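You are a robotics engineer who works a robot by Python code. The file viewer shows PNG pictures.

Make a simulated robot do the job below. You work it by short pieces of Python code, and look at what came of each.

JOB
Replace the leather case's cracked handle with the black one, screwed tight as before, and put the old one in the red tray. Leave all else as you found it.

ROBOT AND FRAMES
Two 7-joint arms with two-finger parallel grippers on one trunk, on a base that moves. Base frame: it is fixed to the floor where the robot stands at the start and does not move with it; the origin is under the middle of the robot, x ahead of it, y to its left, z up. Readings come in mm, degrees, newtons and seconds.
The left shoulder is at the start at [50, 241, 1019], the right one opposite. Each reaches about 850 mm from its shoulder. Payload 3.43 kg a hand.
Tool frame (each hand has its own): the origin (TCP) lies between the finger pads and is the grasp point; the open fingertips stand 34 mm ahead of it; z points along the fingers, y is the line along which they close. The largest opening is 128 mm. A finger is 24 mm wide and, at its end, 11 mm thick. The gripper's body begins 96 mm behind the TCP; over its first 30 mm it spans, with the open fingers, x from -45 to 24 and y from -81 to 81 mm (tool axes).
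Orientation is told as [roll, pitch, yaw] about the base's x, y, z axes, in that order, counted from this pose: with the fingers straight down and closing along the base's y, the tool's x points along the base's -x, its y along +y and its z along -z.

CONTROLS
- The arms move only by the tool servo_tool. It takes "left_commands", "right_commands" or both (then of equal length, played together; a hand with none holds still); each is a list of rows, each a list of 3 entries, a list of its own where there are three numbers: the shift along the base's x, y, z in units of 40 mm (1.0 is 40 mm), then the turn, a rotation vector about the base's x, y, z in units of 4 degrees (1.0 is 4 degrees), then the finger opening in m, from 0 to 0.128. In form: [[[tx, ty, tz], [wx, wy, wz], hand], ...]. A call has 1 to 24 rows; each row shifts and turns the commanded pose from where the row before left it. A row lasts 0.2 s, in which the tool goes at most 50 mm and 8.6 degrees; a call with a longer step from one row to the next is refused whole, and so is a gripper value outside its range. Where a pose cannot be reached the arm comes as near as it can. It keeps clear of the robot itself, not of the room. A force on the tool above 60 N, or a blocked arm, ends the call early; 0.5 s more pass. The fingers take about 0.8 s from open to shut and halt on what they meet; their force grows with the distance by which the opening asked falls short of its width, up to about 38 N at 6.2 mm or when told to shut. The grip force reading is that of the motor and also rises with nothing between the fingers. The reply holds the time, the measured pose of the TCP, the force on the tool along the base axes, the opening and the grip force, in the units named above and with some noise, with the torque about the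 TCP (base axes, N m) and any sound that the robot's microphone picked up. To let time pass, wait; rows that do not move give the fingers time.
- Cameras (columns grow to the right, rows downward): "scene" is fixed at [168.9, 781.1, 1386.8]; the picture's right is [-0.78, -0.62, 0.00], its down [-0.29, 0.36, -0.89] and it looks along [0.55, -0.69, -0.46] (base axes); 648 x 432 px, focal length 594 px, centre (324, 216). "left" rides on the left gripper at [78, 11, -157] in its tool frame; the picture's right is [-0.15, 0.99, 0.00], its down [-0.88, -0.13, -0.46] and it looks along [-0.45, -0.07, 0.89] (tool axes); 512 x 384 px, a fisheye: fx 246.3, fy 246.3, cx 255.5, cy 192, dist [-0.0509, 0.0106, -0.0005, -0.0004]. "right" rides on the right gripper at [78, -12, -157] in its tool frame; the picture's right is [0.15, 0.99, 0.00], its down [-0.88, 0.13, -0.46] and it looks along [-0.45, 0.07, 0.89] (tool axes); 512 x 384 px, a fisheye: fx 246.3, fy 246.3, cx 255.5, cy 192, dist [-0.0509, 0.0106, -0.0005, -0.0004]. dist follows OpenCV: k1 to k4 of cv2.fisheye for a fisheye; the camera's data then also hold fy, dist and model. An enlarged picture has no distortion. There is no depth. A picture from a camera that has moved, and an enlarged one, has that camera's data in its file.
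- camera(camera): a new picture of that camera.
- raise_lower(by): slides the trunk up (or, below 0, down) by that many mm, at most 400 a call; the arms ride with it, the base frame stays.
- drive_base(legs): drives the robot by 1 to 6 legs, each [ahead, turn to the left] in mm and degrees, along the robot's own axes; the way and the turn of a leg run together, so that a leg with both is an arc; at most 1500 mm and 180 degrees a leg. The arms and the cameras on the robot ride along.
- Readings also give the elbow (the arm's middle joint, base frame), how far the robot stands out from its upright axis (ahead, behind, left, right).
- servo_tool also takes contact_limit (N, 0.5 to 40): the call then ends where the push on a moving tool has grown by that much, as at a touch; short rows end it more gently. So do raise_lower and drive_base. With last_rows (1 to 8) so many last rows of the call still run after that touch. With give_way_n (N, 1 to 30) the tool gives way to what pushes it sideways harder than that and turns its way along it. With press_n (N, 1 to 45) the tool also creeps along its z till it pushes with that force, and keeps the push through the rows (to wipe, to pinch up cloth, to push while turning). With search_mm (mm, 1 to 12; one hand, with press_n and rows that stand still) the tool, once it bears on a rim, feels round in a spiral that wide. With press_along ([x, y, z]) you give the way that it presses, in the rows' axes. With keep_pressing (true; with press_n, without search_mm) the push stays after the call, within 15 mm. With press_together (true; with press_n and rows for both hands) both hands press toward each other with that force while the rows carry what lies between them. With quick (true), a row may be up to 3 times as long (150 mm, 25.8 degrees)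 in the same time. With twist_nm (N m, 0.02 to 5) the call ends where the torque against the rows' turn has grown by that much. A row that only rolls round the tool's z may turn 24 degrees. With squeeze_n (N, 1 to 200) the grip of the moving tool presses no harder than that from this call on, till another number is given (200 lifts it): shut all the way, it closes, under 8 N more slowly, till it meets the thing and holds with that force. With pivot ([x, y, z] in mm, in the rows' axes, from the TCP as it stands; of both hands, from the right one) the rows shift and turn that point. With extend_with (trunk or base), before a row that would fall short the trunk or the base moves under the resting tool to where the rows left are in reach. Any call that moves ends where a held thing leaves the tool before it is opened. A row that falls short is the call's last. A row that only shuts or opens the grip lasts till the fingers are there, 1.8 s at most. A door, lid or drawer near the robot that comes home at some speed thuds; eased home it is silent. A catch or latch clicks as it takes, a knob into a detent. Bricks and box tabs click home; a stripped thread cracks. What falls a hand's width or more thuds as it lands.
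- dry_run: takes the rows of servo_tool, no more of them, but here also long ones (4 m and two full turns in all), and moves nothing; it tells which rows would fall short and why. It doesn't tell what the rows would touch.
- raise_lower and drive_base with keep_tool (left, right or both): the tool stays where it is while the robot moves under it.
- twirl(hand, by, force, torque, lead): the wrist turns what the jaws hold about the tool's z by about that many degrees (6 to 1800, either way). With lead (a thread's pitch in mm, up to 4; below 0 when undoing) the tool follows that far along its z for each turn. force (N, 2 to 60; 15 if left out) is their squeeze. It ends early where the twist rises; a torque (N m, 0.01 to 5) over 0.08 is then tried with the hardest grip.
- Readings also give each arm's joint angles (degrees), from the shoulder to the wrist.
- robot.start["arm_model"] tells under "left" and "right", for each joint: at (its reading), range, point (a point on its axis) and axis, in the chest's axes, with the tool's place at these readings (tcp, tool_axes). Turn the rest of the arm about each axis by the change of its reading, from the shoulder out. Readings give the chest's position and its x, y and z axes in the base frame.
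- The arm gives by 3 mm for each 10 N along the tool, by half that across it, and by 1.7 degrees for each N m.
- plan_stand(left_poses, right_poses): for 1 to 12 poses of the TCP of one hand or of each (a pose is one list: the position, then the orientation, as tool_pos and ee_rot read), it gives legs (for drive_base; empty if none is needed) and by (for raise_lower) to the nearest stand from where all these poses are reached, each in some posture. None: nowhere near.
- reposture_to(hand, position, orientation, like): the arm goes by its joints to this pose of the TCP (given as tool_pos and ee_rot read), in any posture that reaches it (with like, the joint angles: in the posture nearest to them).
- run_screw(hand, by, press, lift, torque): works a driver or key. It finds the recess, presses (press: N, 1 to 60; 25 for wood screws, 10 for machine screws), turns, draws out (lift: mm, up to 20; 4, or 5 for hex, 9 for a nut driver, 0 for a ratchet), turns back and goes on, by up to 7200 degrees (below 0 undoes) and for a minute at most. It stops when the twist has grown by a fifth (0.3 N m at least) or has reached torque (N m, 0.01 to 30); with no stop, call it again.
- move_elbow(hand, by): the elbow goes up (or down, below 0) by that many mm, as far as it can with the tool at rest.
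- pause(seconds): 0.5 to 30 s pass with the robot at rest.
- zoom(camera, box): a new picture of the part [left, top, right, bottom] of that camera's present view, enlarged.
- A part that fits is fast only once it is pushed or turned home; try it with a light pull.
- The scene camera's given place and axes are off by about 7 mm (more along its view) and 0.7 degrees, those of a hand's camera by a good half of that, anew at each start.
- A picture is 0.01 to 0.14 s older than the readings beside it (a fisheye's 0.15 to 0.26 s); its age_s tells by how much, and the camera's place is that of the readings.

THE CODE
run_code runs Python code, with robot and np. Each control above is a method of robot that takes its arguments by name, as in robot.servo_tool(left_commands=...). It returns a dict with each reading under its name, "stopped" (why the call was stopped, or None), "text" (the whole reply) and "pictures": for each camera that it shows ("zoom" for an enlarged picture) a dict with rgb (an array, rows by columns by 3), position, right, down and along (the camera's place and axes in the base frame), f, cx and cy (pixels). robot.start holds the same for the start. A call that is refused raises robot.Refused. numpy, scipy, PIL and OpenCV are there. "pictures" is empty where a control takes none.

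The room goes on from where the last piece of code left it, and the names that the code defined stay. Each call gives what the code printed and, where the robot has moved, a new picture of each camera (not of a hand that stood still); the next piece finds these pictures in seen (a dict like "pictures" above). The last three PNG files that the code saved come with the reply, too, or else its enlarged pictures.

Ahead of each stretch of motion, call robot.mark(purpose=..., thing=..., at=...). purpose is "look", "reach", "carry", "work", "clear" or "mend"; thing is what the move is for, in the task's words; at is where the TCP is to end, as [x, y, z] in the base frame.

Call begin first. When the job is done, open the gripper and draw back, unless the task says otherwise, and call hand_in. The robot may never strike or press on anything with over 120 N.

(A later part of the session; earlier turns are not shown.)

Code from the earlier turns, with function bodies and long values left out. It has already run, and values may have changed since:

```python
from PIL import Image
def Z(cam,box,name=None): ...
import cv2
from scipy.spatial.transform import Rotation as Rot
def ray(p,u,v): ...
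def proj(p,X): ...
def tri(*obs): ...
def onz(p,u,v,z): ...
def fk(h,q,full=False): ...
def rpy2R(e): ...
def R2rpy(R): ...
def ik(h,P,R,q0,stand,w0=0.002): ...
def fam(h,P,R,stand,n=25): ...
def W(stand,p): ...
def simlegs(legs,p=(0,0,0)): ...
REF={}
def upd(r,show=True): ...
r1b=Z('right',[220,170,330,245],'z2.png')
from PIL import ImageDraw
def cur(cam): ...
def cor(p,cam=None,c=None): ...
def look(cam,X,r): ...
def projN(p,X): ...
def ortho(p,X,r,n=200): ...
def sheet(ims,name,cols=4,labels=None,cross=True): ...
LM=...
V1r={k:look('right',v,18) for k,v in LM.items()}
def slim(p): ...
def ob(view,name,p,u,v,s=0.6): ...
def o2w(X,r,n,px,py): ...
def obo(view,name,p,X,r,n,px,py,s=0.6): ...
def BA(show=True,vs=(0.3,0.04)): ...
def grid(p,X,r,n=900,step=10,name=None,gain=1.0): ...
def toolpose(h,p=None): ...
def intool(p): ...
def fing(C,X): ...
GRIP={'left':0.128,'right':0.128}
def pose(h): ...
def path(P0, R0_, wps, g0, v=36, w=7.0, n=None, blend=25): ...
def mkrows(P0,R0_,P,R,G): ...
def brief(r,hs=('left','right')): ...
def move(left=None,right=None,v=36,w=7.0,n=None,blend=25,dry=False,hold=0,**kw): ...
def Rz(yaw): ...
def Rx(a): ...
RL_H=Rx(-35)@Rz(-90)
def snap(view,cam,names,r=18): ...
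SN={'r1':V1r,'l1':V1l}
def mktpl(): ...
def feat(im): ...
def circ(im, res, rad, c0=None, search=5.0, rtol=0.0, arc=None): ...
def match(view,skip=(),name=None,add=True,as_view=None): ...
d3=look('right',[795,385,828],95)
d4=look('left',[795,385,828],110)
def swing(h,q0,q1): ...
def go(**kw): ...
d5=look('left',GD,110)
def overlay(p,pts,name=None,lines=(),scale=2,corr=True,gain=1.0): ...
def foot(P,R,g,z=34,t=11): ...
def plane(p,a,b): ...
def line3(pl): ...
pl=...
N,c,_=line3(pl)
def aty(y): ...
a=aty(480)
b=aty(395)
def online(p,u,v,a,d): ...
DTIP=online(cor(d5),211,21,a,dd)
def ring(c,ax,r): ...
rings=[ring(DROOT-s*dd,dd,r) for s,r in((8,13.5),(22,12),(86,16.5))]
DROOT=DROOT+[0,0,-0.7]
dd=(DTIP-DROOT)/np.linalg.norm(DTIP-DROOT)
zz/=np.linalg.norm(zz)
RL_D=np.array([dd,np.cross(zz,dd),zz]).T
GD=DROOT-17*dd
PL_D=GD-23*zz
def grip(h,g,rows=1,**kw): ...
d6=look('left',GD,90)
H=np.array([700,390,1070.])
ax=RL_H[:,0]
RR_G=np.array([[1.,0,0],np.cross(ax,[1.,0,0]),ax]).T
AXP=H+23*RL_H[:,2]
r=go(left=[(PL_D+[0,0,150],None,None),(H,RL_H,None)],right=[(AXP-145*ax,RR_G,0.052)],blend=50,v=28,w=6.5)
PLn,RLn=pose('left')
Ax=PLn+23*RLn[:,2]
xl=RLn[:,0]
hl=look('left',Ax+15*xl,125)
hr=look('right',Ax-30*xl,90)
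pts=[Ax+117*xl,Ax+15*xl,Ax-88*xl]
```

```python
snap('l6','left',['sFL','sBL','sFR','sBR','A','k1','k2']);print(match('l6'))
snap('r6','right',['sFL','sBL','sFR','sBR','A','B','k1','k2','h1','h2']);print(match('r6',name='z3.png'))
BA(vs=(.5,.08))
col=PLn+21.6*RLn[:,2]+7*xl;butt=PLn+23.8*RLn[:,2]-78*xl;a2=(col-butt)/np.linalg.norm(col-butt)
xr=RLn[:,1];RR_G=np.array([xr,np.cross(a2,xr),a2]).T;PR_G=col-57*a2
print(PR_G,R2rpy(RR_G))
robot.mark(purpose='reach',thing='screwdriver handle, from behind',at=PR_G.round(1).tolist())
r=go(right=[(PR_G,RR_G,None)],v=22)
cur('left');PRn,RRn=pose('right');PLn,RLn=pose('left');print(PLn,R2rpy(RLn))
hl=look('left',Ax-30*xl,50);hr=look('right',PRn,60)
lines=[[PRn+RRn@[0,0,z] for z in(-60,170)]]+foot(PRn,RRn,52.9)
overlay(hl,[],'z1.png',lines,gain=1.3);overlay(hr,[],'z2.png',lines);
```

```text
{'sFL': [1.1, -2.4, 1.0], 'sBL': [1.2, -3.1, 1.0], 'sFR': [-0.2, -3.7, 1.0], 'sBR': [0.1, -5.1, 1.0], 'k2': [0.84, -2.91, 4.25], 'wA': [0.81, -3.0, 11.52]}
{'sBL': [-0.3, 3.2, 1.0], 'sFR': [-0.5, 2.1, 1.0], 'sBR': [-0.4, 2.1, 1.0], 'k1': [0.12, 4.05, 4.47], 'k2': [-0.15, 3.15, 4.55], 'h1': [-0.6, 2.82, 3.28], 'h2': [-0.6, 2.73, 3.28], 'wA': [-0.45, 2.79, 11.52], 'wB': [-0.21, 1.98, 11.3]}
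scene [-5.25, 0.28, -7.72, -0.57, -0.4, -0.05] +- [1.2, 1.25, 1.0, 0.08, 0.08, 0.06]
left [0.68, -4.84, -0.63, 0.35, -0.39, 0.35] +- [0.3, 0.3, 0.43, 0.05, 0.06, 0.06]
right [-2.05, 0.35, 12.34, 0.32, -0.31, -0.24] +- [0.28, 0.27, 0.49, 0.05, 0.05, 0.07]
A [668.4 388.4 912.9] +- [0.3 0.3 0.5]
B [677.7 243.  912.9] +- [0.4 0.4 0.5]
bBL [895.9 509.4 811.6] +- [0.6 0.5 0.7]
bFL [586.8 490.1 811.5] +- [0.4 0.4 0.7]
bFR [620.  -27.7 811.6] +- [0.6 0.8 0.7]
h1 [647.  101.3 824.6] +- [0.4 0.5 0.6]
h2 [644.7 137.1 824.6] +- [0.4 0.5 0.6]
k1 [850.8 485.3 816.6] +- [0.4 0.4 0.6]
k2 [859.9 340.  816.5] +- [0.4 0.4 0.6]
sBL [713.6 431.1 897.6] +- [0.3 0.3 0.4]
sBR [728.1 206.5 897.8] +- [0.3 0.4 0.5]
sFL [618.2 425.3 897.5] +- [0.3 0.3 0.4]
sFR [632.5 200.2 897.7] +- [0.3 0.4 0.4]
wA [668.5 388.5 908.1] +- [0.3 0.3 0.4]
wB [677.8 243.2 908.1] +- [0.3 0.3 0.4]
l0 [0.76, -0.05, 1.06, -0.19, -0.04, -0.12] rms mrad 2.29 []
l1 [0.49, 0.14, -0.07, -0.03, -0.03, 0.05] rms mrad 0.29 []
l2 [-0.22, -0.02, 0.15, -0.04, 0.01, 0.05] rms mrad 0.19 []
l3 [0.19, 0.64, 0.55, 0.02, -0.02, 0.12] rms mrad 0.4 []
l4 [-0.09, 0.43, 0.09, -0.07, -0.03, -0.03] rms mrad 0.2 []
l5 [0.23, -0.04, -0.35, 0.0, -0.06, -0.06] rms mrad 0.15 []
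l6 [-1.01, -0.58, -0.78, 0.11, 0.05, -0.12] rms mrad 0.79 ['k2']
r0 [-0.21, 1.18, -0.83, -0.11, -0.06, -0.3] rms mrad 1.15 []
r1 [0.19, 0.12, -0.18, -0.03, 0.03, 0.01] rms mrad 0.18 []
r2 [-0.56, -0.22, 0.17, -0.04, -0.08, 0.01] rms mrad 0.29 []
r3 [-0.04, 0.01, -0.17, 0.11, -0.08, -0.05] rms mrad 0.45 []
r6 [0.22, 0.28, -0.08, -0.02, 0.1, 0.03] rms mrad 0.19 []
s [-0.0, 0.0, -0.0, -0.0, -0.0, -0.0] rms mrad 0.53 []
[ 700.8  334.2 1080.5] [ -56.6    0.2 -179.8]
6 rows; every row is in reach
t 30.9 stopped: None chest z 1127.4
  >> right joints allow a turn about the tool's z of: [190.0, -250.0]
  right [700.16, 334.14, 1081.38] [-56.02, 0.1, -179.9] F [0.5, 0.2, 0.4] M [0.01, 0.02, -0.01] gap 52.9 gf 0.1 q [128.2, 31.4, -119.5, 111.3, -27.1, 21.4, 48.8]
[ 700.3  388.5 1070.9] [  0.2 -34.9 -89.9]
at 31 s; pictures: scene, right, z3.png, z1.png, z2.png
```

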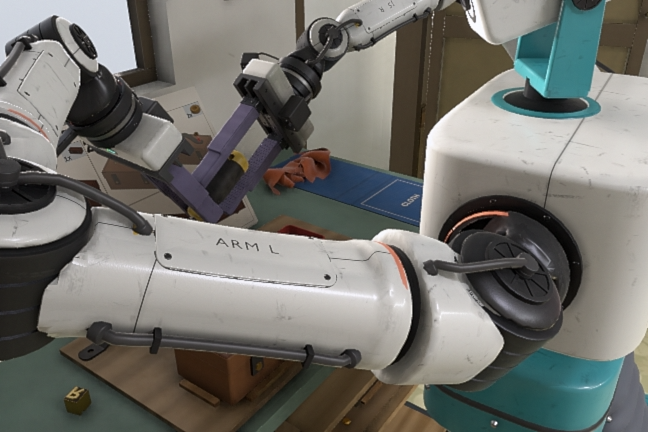

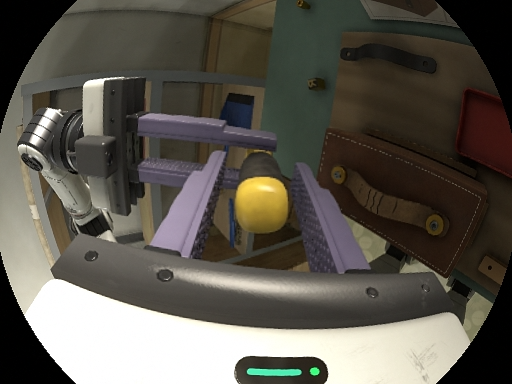

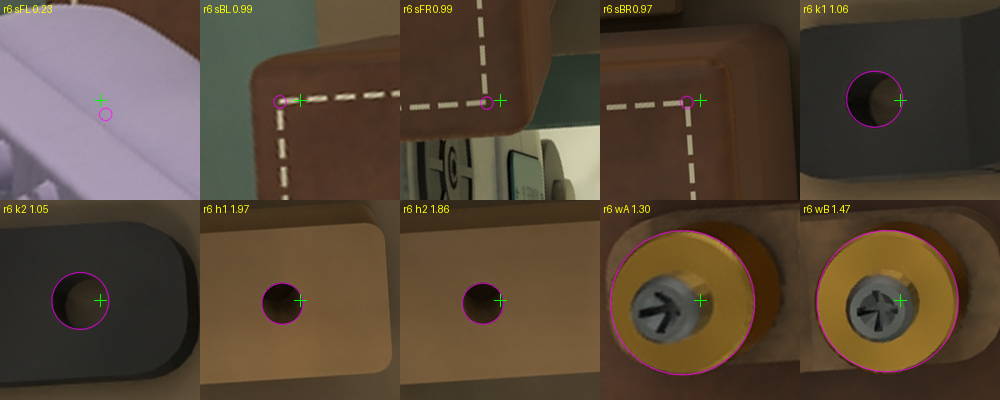

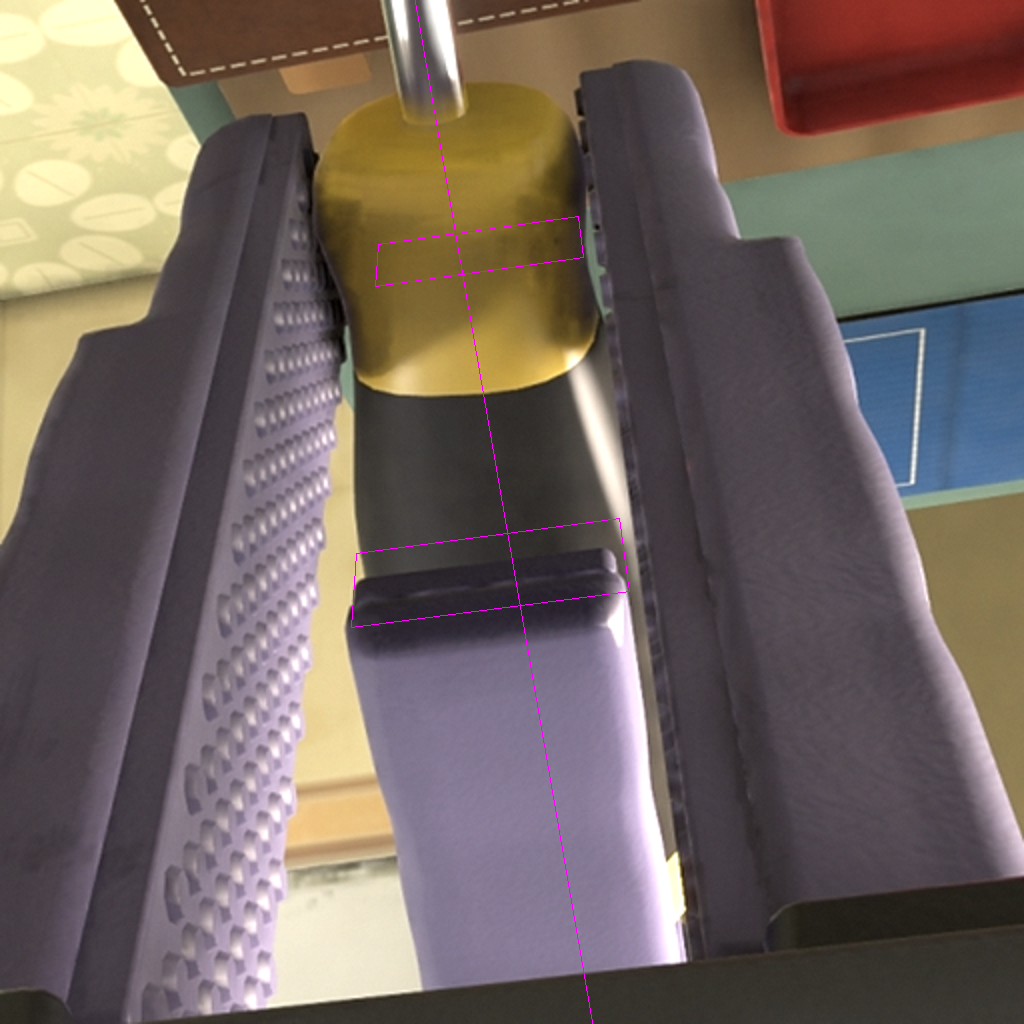

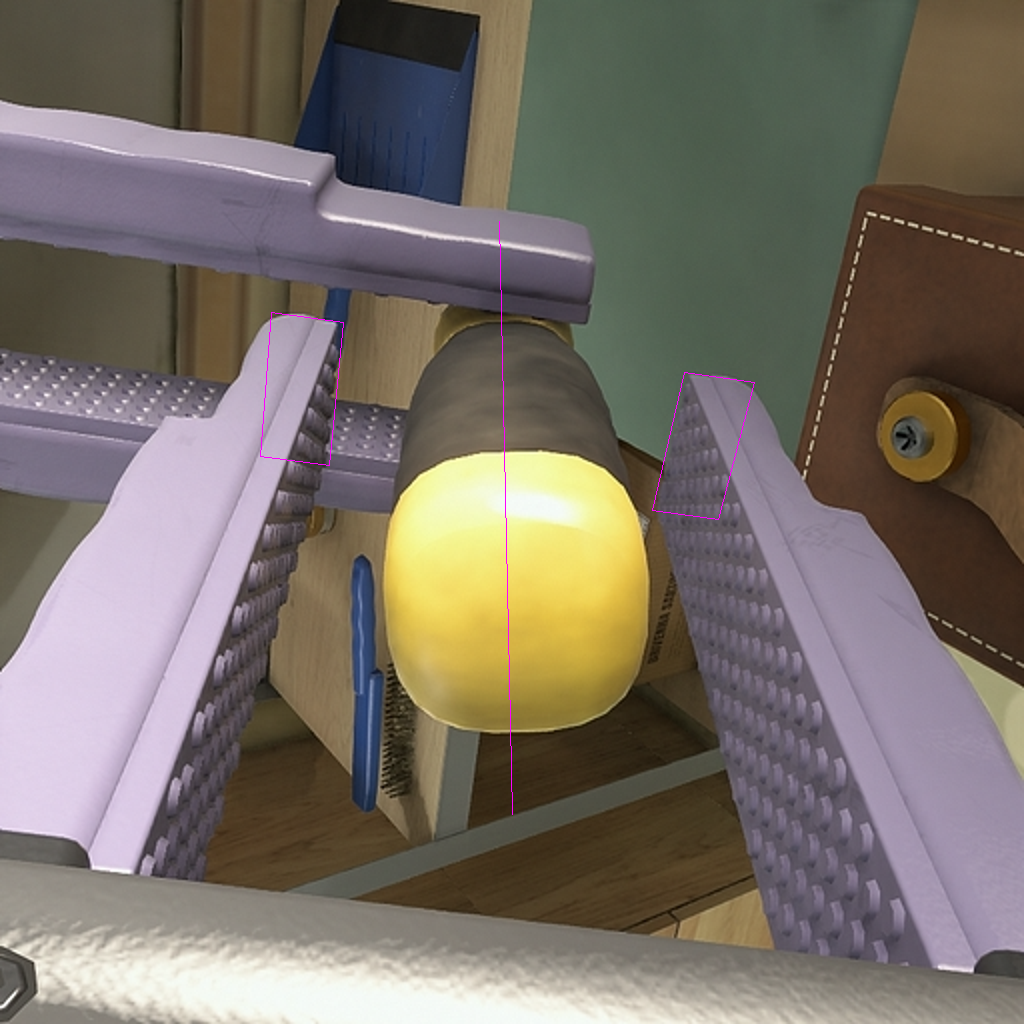

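```python
def toR(p,u,v,axis,val,P=None,R=None):
    o,d=ray(cor(p),u,v);o=R.T@(o-P);d=R.T@d;return o+d*(val-o[axis])/d[axis]
for uv,y in(((347,630),-35),((625,600),-35),((420,985),-35),((678,960),-35),((356,580),-26.5),((614,547),-26.5),((384,0),0),((454,0),0),((403,120),0),((467,110),0)):
    print(uv,np.round(toR(hl,uv[0]/2,uv[1]/2,1,y,PRn,RRn),2).tolist())
ht=look('left',Ax+100*xl,25);overlay(ht,[PRn+RRn@[0,0,z] for z in(150,160,170)],'z1.png',[[PRn+RRn@[0,0,z] for z in(60,180)]],gain=1.3);
```

```text
(347, 630) [-12.82, -35.0, 31.93]
(625, 600) [11.53, -35.0, 31.31]
(420, 985) [-13.46, -35.0, -11.12]
(678, 960) [11.67, -35.0, -11.78]
(356, 580) [-12.52, -26.5, 31.12]
(614, 547) [11.17, -26.5, 31.03]
(384, 0) [-2.83, 0.0, 76.39]
(454, 0) [3.55, 0.0, 75.39]
(403, 120) [-3.09, 0.0, 64.35]
(467, 110) [3.08, 0.0, 64.41]
at 31 s; pictures: z1.png
```

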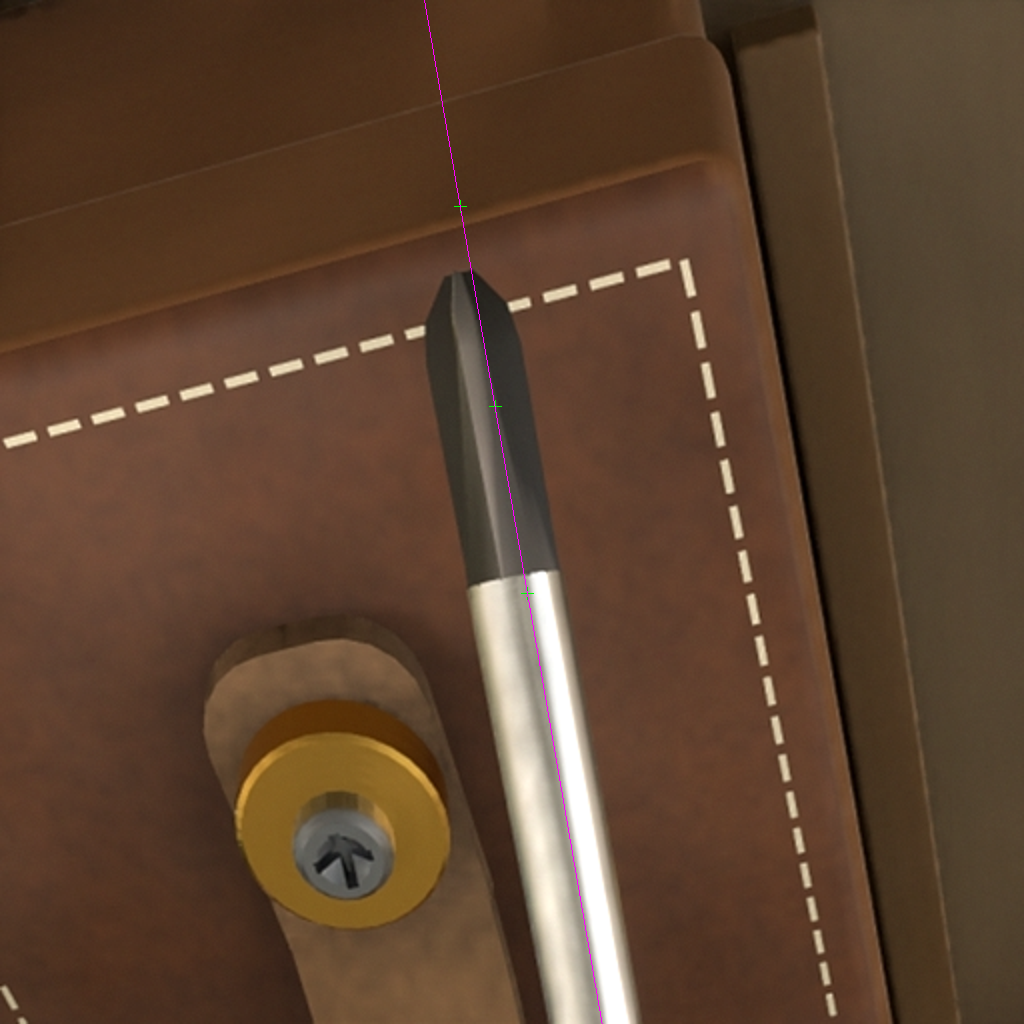

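```python
r=grip('right',0.0);print(r['left_contact_force'],r['left_moment'])
HAND_L=pose('left');HAND_R=pose('right')
if 24<r['right_finger_gap']<36:
    robot.mark(purpose='clear',thing='screwdriver (left hand lets go)',at=[690,560,1085])
    r=grip('left',0.045)
    cur('right');PRn,RRn=pose('right');print(r['right_contact_force'],r['right_finger_gap'])
    ht=look('left',Ax+100*xl,25);overlay(ht,[PRn+RRn@[0,0,z] for z in(150,160,170)],'z1.png',[[PRn+RRn@[0,0,z] for z in(60,180)]],gain=1.3);
```

```text
t 32.0 stopped: None chest z 1127.4
  >> right joints allow a turn about the tool's z of: [190.0, -250.0]
  right [700.36, 333.91, 1081.24] [-56.0, 0.11, -179.9] F [-0.2, 0.8, 0.4] M [-0.02, -0.02, -0.03] gap 28.9 gf 38.2 q [128.2, 31.5, -119.5, 111.3, -27.1, 21.5, 48.7]
[0.0, 0.4, -0.5] [0.0, 0.02, 0.01]
t 32.8 stopped: None chest z 1127.4
  >> left joints allow a turn about the tool's z of: [130.0, -240.0]
  left [700.35, 388.5, 1070.97] [0.2, -34.87, -89.85] F [-0.8, -1.0, -0.3] M [0.04, 0.02, -0.03] gap 45.1 gf 0.0 q [120.3, 49.1, -106.0, 98.8, 137.7, -72.5, -53.8]
[-0.2, 0.6, 0.8] 28.9
at 33 s; pictures: scene, right, left, z1.png
```

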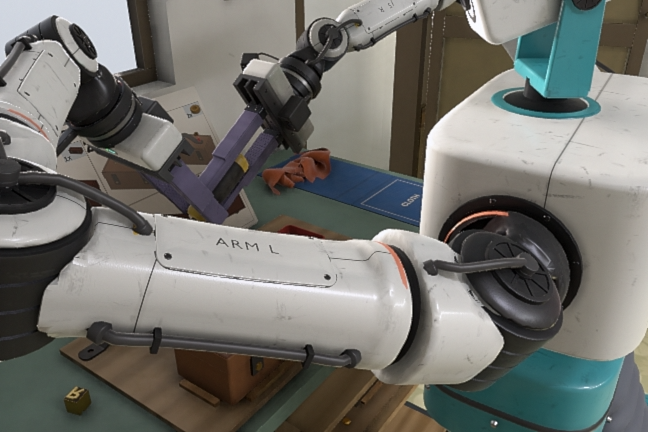

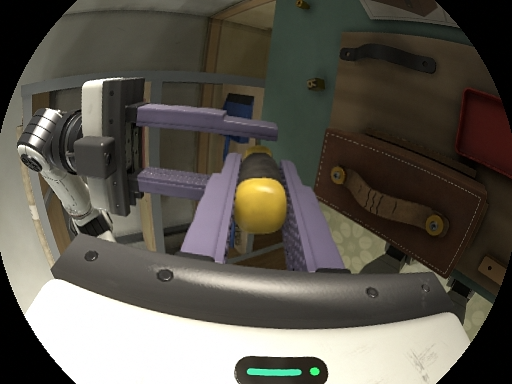

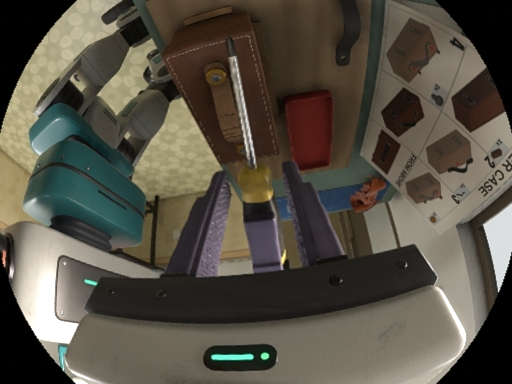

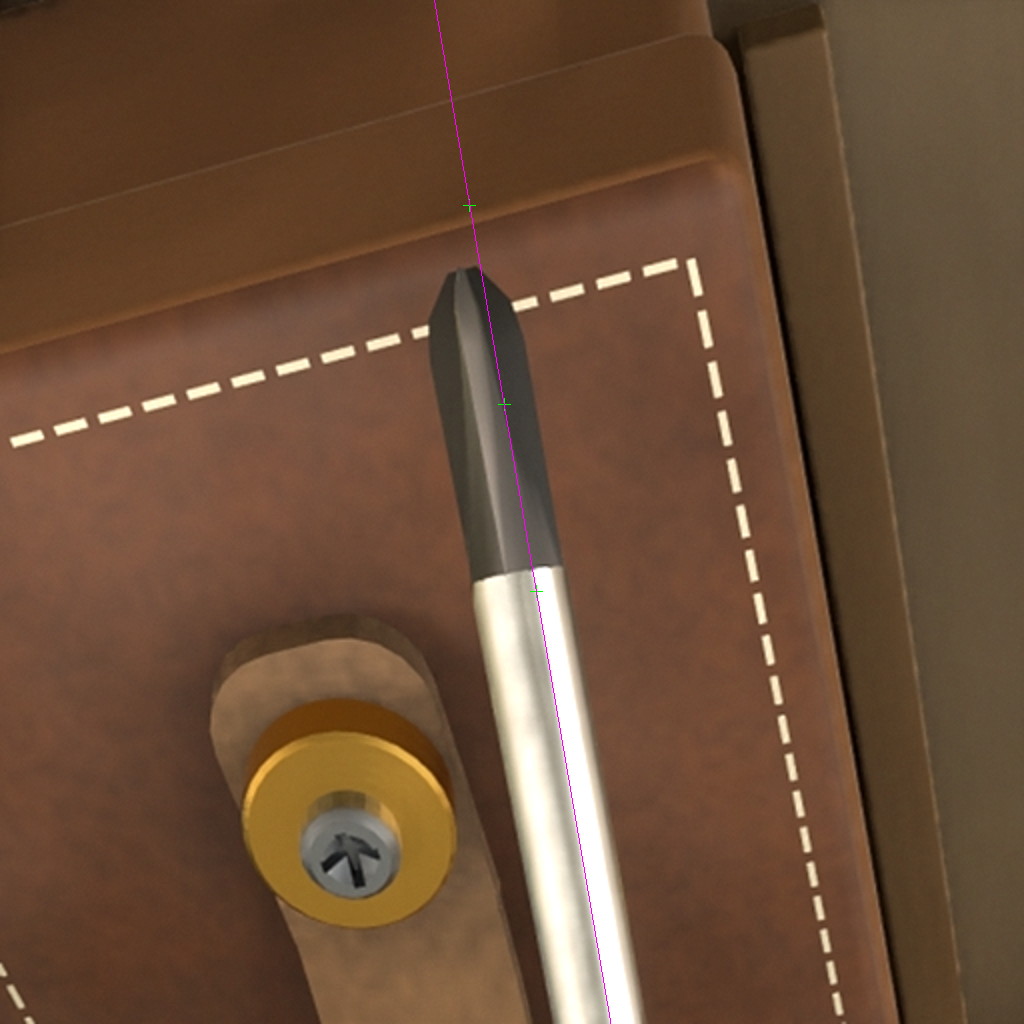

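```python
PLn,RLn=pose('left')
LPARK=np.array([680,570,1075.])
robot.mark(purpose='clear',thing='screwdriver (left hand lets go)',at=LPARK.tolist())
r=go(left=[(PLn-55*RLn[:,2],None,None),(LPARK,Rx(-30)@Rz(-90),None)],blend=25)
TIP=np.array([0,0,170.])
tgt=LM['wA']+[0,0,4.8+170+14]
robot.mark(purpose='carry',thing='screwdriver to the left screw of the cracked handle',at=tgt.round(1).tolist())
r=go(right=[(tgt+[0,0,25],Rz(191),None),(tgt,None,None)],v=25,w=6.5)
cur('left');PRn,RRn=pose('right')
a=look('right',LM['A']+[0,0,5],22);b=look('left',LM['A']+[0,0,8],25)
ln=[[PRn+RRn@[0,0,z] for z in(140,170)],ring(LM['wA'],np.array([0,0,1.]),11.5)]
overlay(a,[PRn+RRn@TIP,LM['A']],'z1.png',ln);overlay(b,[PRn+RRn@TIP,LM['A']],'z2.png',ln);
```

```text
8 rows; every row is in reach
t 34.8 stopped: None chest z 1127.1
  >> left joints allow a turn about the tool's z of: [100.0, -250.0]
  left [680.75, 568.98, 1073.63] [-0.15, -30.37, -89.97] F [-0.3, -0.4, -0.4] M [0.01, -0.01, 0.0] gap 45.1 gf 0.1 q [122.8, 63.8, -108.0, 86.3, 132.9, -94.3, -72.4]
12 rows; every row is in reach
t 38.4 stopped: None chest z 1128.2
  >> right joints allow a turn about the tool's z of: [10.0, -240.0]
  right [669.55, 386.38, 1097.23] [-0.51, 0.13, -168.94] F [0.3, 0.3, -0.8] M [0.01, -0.01, 0.01] gap 28.9 gf 38.4 q [128.3, -12.5, -102.7, 60.7, -47.3, 91.3, 66.8]
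at 38 s; pictures: scene, right, left, z1.png, z2.png
```

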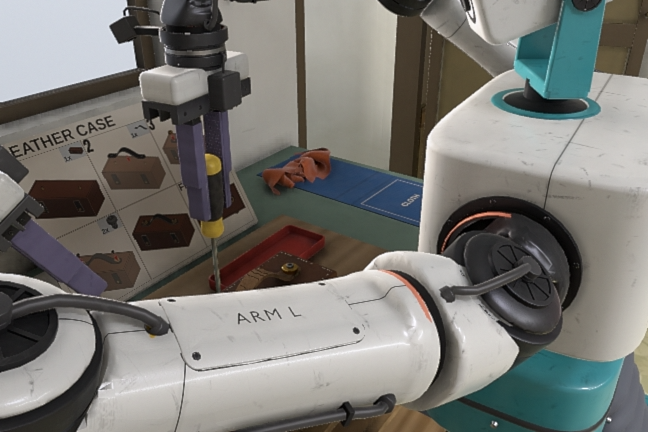

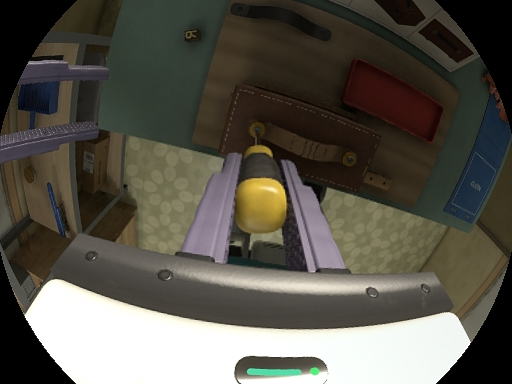

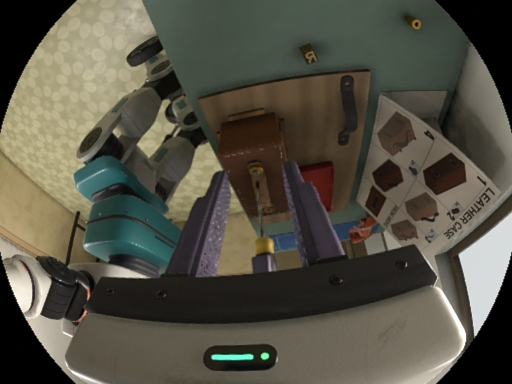

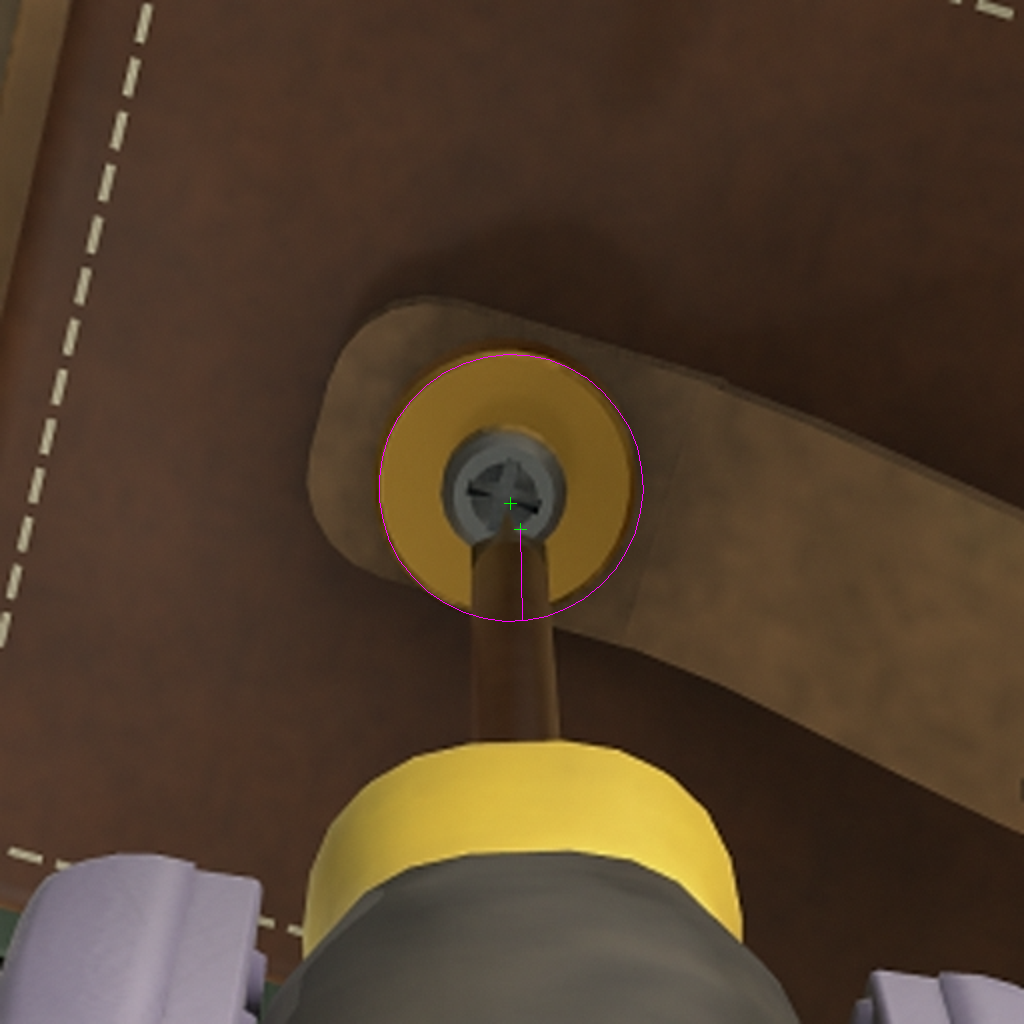

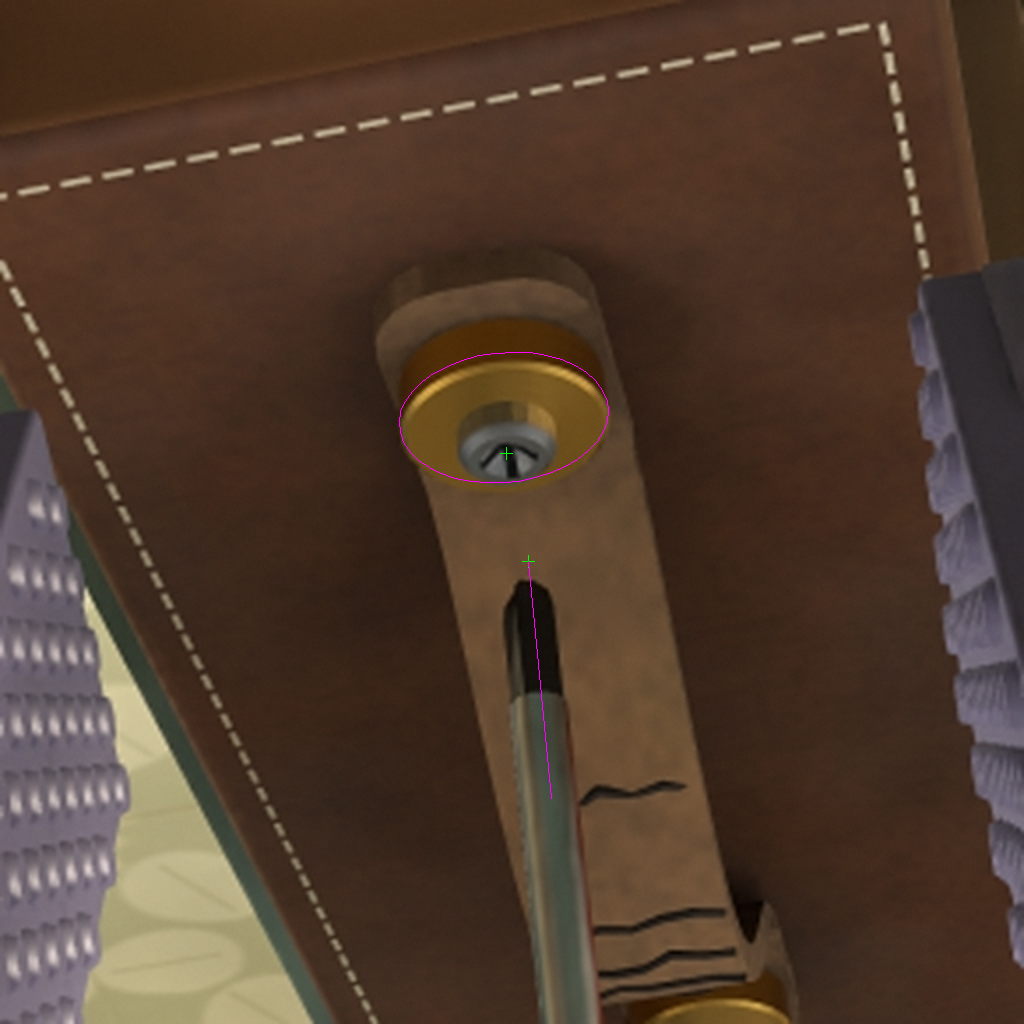

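```python
def half(u,v): return((u+.5)/2-.5,(v+.5)/2-.5)
o,n=plane(cor(a),half(515,551),half(521,746));ol,dl=ray(cor(b),*half(525,577));tip=ol+dl*((o-ol)@n)/(dl@n)
print('tip',tip,'rel. screw',tip-LM['A'],'in tool',RRn.T@(tip-PRn))
TIPA=RRn.T@(tip-PRn)
tgt=LM['A']+[0,0,5]-Rz(191)@TIPA
robot.mark(purpose='work',thing='undo the left screw of the cracked handle',at=(tgt-[0,0,8]).round(1).tolist())
r=go(right=[(tgt,Rz(191),None)],v=8)
cur('left');PRn,RRn=pose('right');print(PRn+RRn@TIPA-LM['A'])
a=look('right',LM['A']+[0,0,5],22);b=look('left',LM['A']+[0,0,8],25)
sheet([a['rgb'],b['rgb']],'z1.png',2,cross=False)
if np.linalg.norm((PRn+RRn@TIPA-LM['A'])[:2])<1.6:
    r=upd(robot.run_screw(hand='right',by=-60,press=12,lift=4,torque=0.15),False);brief(r,['right']);print([k for k in r])
    cur('left');a=look('right',LM['A']+[0,0,5],22);b=look('left',LM['A']+[0,0,8],25)
    sheet([a['rgb'],b['rgb']],'z2.png',2,cross=False)
```

```text
tip [669.1 388.2 929.4] rel. screw [ 0.7 -0.2 16.5] in tool [ -0.4  -0.4 167.8]
3 rows; every row is in reach
t 39.2 stopped: None chest z 1128.2
  >> right joints allow a turn about the tool's z of: [10.0, -240.0]
  right [669.26, 388.44, 1085.33] [0.27, -0.13, -168.95] F [0.2, -1.1, -0.4] M [-0.02, 0.0, -0.04] gap 28.9 gf 38.5 q [127.4, -13.4, -103.4, 60.7, -47.7, 90.9, 67.0]
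[ 0.1 -0.5  4.6]
t 63.1 stopped: None chest z 1128.4
  >> turned: -59.0
  right [667.86, 389.13, 1079.95] [-0.03, 0.1, -34.47] F [0.5, -0.3, -1.0] M [-0.01, 0.01, -0.03] gap 28.9 gf 38.2 q [114.7, -12.1, -85.4, 62.0, -68.0, 100.3, -60.2]
['stopped', 'text', 't', 'left_tool_pos', 'left_ee_rot', 'left_contact_force', 'left_moment', 'left_finger_gap', 'left_gripper_force', 'left_joint angles', 'left_elbow', 'right_tool_pos', 'right_ee_rot', 'right_contact_force', 'right_moment', 'right_finger_gap', 'right_gripper_force', 'right_joint angles', 'right_elbow', 'trunk travel left (down, up)', 'robot x, y, heading', 'stands out', 'chest position', 'chest axes', 'turned', 'pictures']
at 63 s; pictures: scene, right, z1.png, z2.png
```

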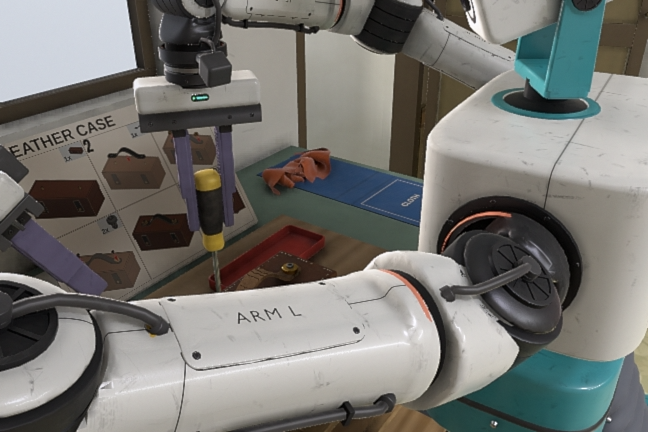

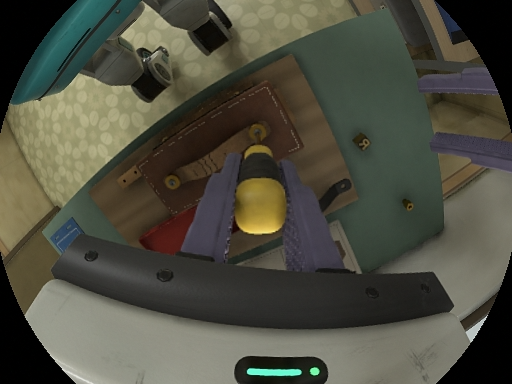

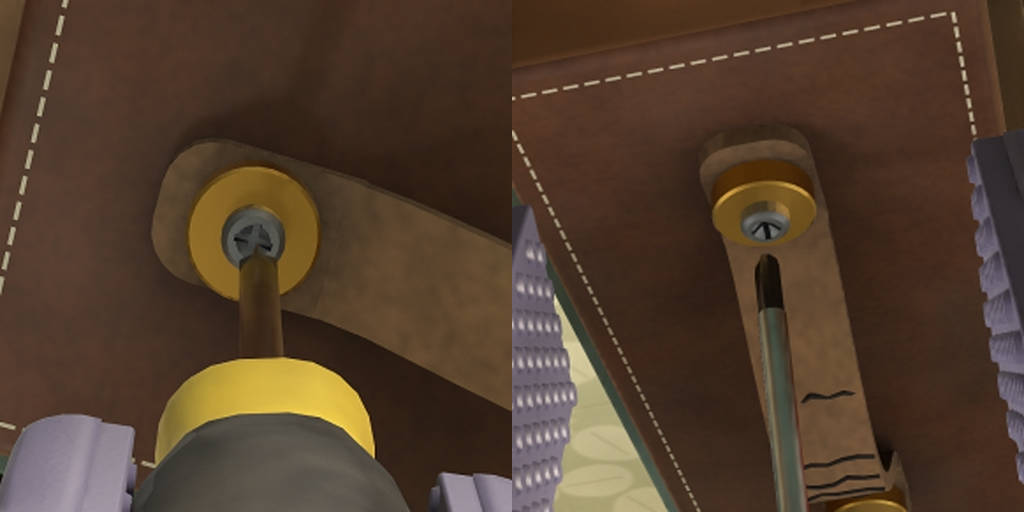

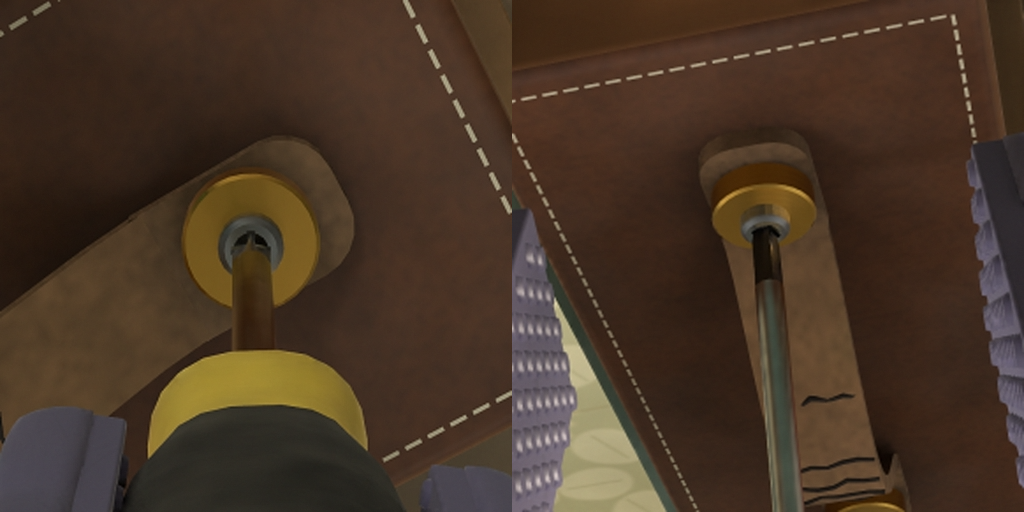

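```python
a=look('right',LM['A'],12);b=look('left',LM['A'],12)
sheet([np.clip(ortho(p,LM['A'],9,400)*1.5,0,255).astype(np.uint8) for p in (V1r['A'],a,b)],'z1.png',3,cross=False)
c=look('right',LM['B'],12)
sheet([np.clip(ortho(p,LM['B'],9,400)*1.5,0,255).astype(np.uint8) for p in (V1r['B'],SN['r2']['B'],c)],'z2.png',3,cross=False)
snap('r7','right',['sFL','sBL','sFR','B']);print(match('r7',add=False));print(r['text'])
```

```text
{'sFL': [-1.0, -0.1, 1.0], 'sBL': [-1.1, -0.2, 1.0], 'sFR': [-1.2, 0.0, 1.0], 'wB': [-1.26, 0.06, 11.38]}
t: 63.1
left_tool_pos: [681.7, 569.4, 1073.1]
left_ee_rot: [-0.1, -30.3, -90.1]
left_contact_force: [-0.5, 0.8, 0.1]
left_moment: [-0.01, 0.01, -0.02]
left_finger_gap: 45.1
left_gripper_force: 0.0
left_joint angles: [122.9, 63.7, -108.0, 86.2, 132.9, -94.4, -72.2]
left_elbow: [392.8, 735.7, 1207.6]
right_tool_pos: [667.3, 389.6, 1080.2]
right_ee_rot: [0.1, 0.0, -34.4]
right_contact_force: [0.5, -0.3, -1.0]
right_moment: [-0.01, 0.01, -0.03]
right_finger_gap: 28.9
right_gripper_force: 38.2
right_joint angles: [114.7, -12.1, -85.4, 62.0, -68.0, 100.3, -60.2]
right_elbow: [627.4, 95.6, 1253.2]
trunk travel left (down, up): [-300.0, 102.0]
robot x, y, heading: [285.7, 204.8, 8.4]
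stands out: [522.0, 280.0, 573.0, 301.0]
chest position: [285.3, 205.2, 1128.4]
chest axes: [[0.9894, 0.1452, 0.0], [-0.1452, 0.9894, 0.0], [0.0, 0.0, 1.0]]
turned: -59.0
at 63 s; pictures: z1.png, z2.png
```

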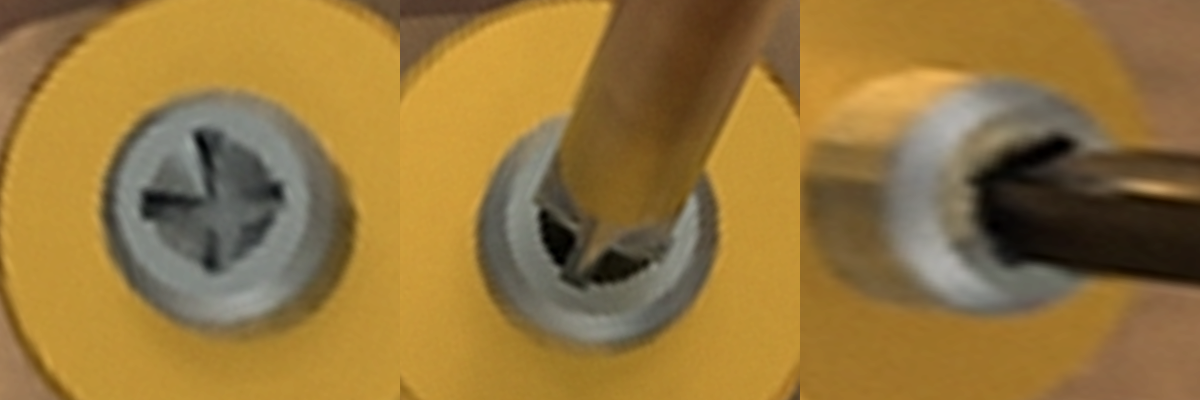

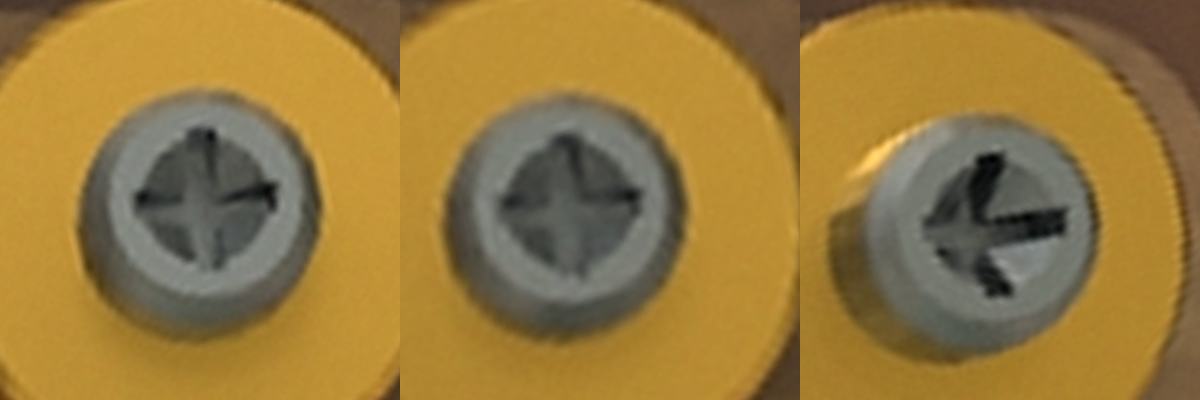

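```python
def spin(h,deg,n,press=None,pre=0,post=3,tip=None,**kw):
    P,R=pose(h);tip=TIPA if tip is None else tip;off=R@tip;rows=[[[0,0,0],[0,0,0],GRIP[h]]]*pre
    for i in range(n):
        o2=Rot.from_euler('z',deg/n,degrees=True).apply(off);rows=rows+[[((off-o2)/40).tolist(),[0,0,deg/n/4],GRIP[h]]];off=o2
    rows=rows+[[[0,0,0],[0,0,0],GRIP[h]]]*post
    if press:kw['press_n']=press
    r=upd(robot.servo_tool(**{h+'_commands':rows},**kw),False);brief(r,[h]);return r
r=spin('right',90,12,press=10,pre=3)
cur('left');a=look('right',LM['A']+[0,0,5],22);b=look('left',LM['A']+[0,0,8],25)
sheet([a['rgb'],b['rgb']],'z2.png',2,cross=False)
```

```text
t 66.9 stopped: None chest z 1127.4
  >> right joints allow a turn about the tool's z of: [280.0, -20.0]
  right [667.43, 388.29, 1079.08] [0.29, -0.23, 55.16] F [0.5, -0.1, 10.8] M [-0.08, 0.04, 0.0] gap 28.9 gf 37.9 q [109.7, -12.1, -78.5, 63.0, -75.6, 104.5, -147.9]
at 67 s; pictures: scene, right, z2.png
```

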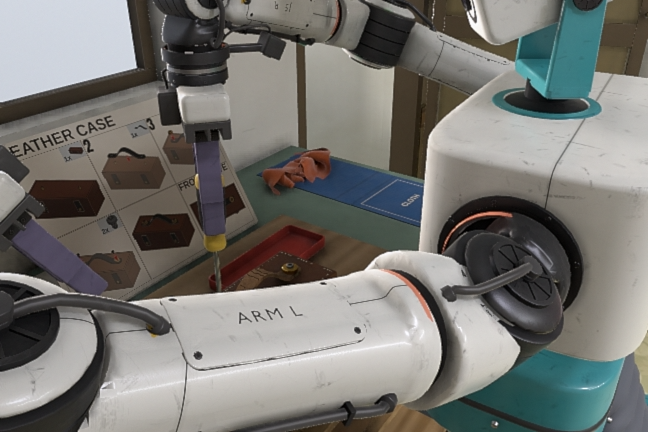

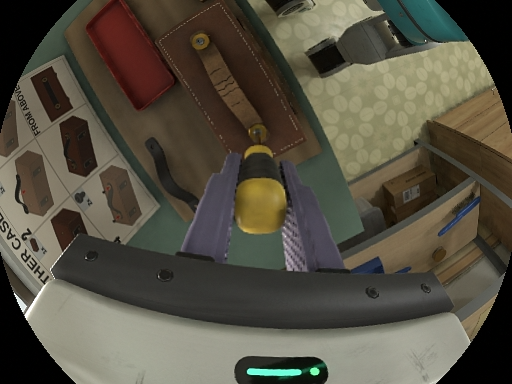

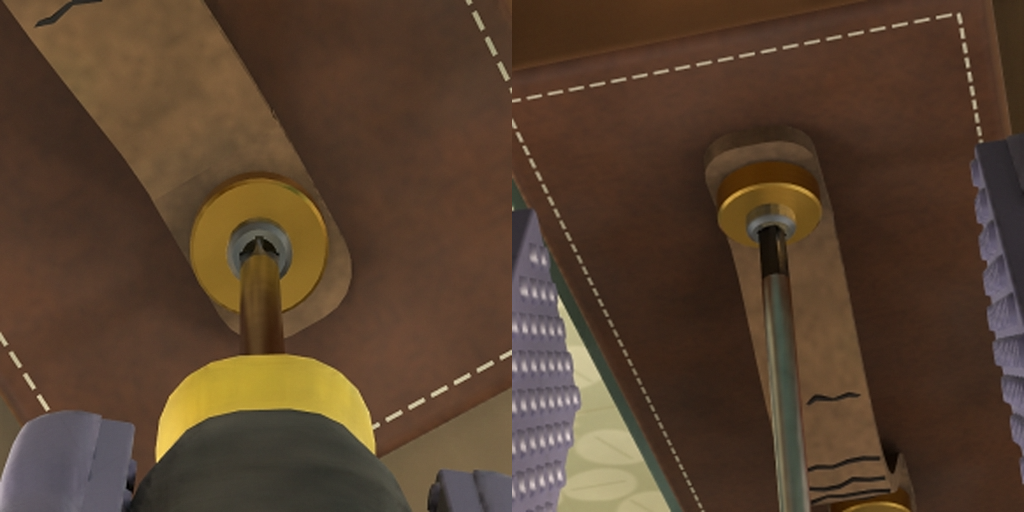

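```python
def zrows(h,dz=0,deg=0,n=1,g=None): return [[[0,0,dz/n/40],[0,0,deg/n/4],GRIP[h] if g is None else g]]*n
def stroke(deg,lift=6.5,press=10,show=True):
    r=upd(robot.servo_tool(right_commands=zrows('right',lift,0,2)+zrows('right',0,-deg,9)),False)
    if show:brief(r,['right'])
    if r['stopped'] or abs(r['right_contact_force'][2])>3.5: raise RuntimeError('not clear')
    return r
r=stroke(180)
cur('left');a=look('right',LM['A']+[0,0,5],22);b=look('left',LM['A']+[0,0,8],25)
sheet([a['rgb'],b['rgb']],'z2.png',2,cross=False)
P,R=pose('right');print(P+R@TIPA-LM['A'])
```

```text
t 69.8 stopped: None chest z 1127.4
  >> right joints allow a turn about the tool's z of: [50.0, -200.0]
  right [667.2, 389.51, 1079.95] [-0.09, -0.12, -124.27] F [0.8, -0.1, 0.0] M [-0.02, 0.02, -0.01] gap 28.9 gf 38.5 q [123.4, -12.5, -97.8, 61.7, -54.3, 92.9, 25.5]
[-2.2  0.8 -0.8]
at 70 s; pictures: scene, right, z2.png
```

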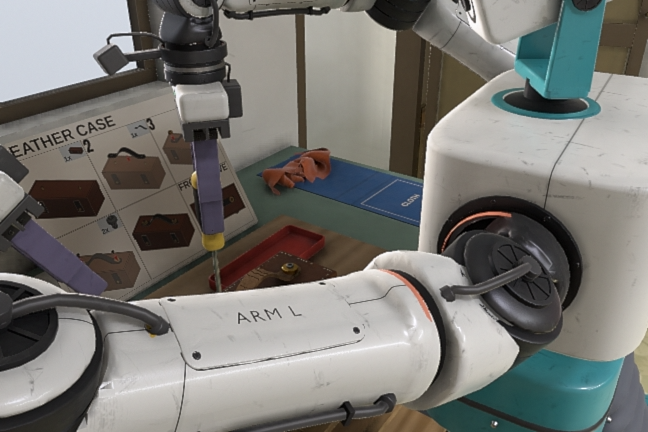

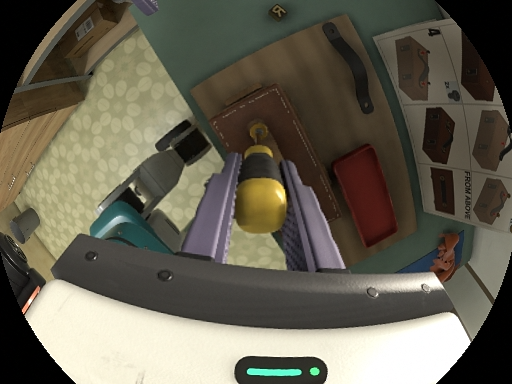

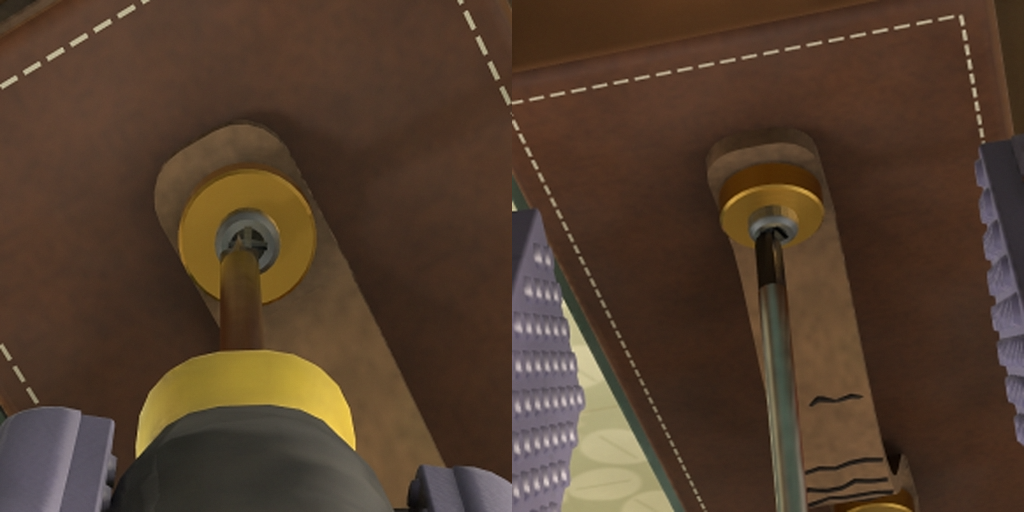

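```python
def side(p,X,r,n=400,gain=1.4,ticks=True):
    # picture laid on the upright plane through X that faces the camera
    pc=cor(p);X=np.array(X,float);d=X-pc['position'];d[2]=0;d/=np.linalg.norm(d);u=np.cross(d,[0,0,1.])
    g=(np.arange(n)-(n-1)/2)*2*r/n;P=X+g[None,:,None]*u-g[:,None,None]*np.array([0,0,1.])
    uv=projN(pc,P).astype(np.float32);im=np.clip(cv2.remap(p['rgb'],uv[...,0],uv[...,1],cv2.INTER_CUBIC)*gain,0,255).astype(np.uint8)
    if ticks:
        I=Image.fromarray(im);dr=ImageDraw.Draw(I)
        for z in range(int(X[2]-r)+1,int(X[2]+r)+1):
            y=(n-1)/2-(z-X[2])*n/2/r;dr.line([0,y,14 if z%5==0 else 6,y],fill=(0,255,255))
            if z%5==0:dr.text((16,y-5),str(z),fill=(0,255,255))
        im=np.array(I)
    return im
a=look('right',LM['A'],12);b=look('left',LM['A']+[0,0,5],20)
sheet([np.clip(ortho(a,LM['A'],14,560)*1.5,0,255).astype(np.uint8),side(b,LM['A']+[0,0,3],20,560)],'z1.png',2)
```

```text
at 70 s; pictures: z1.png
```

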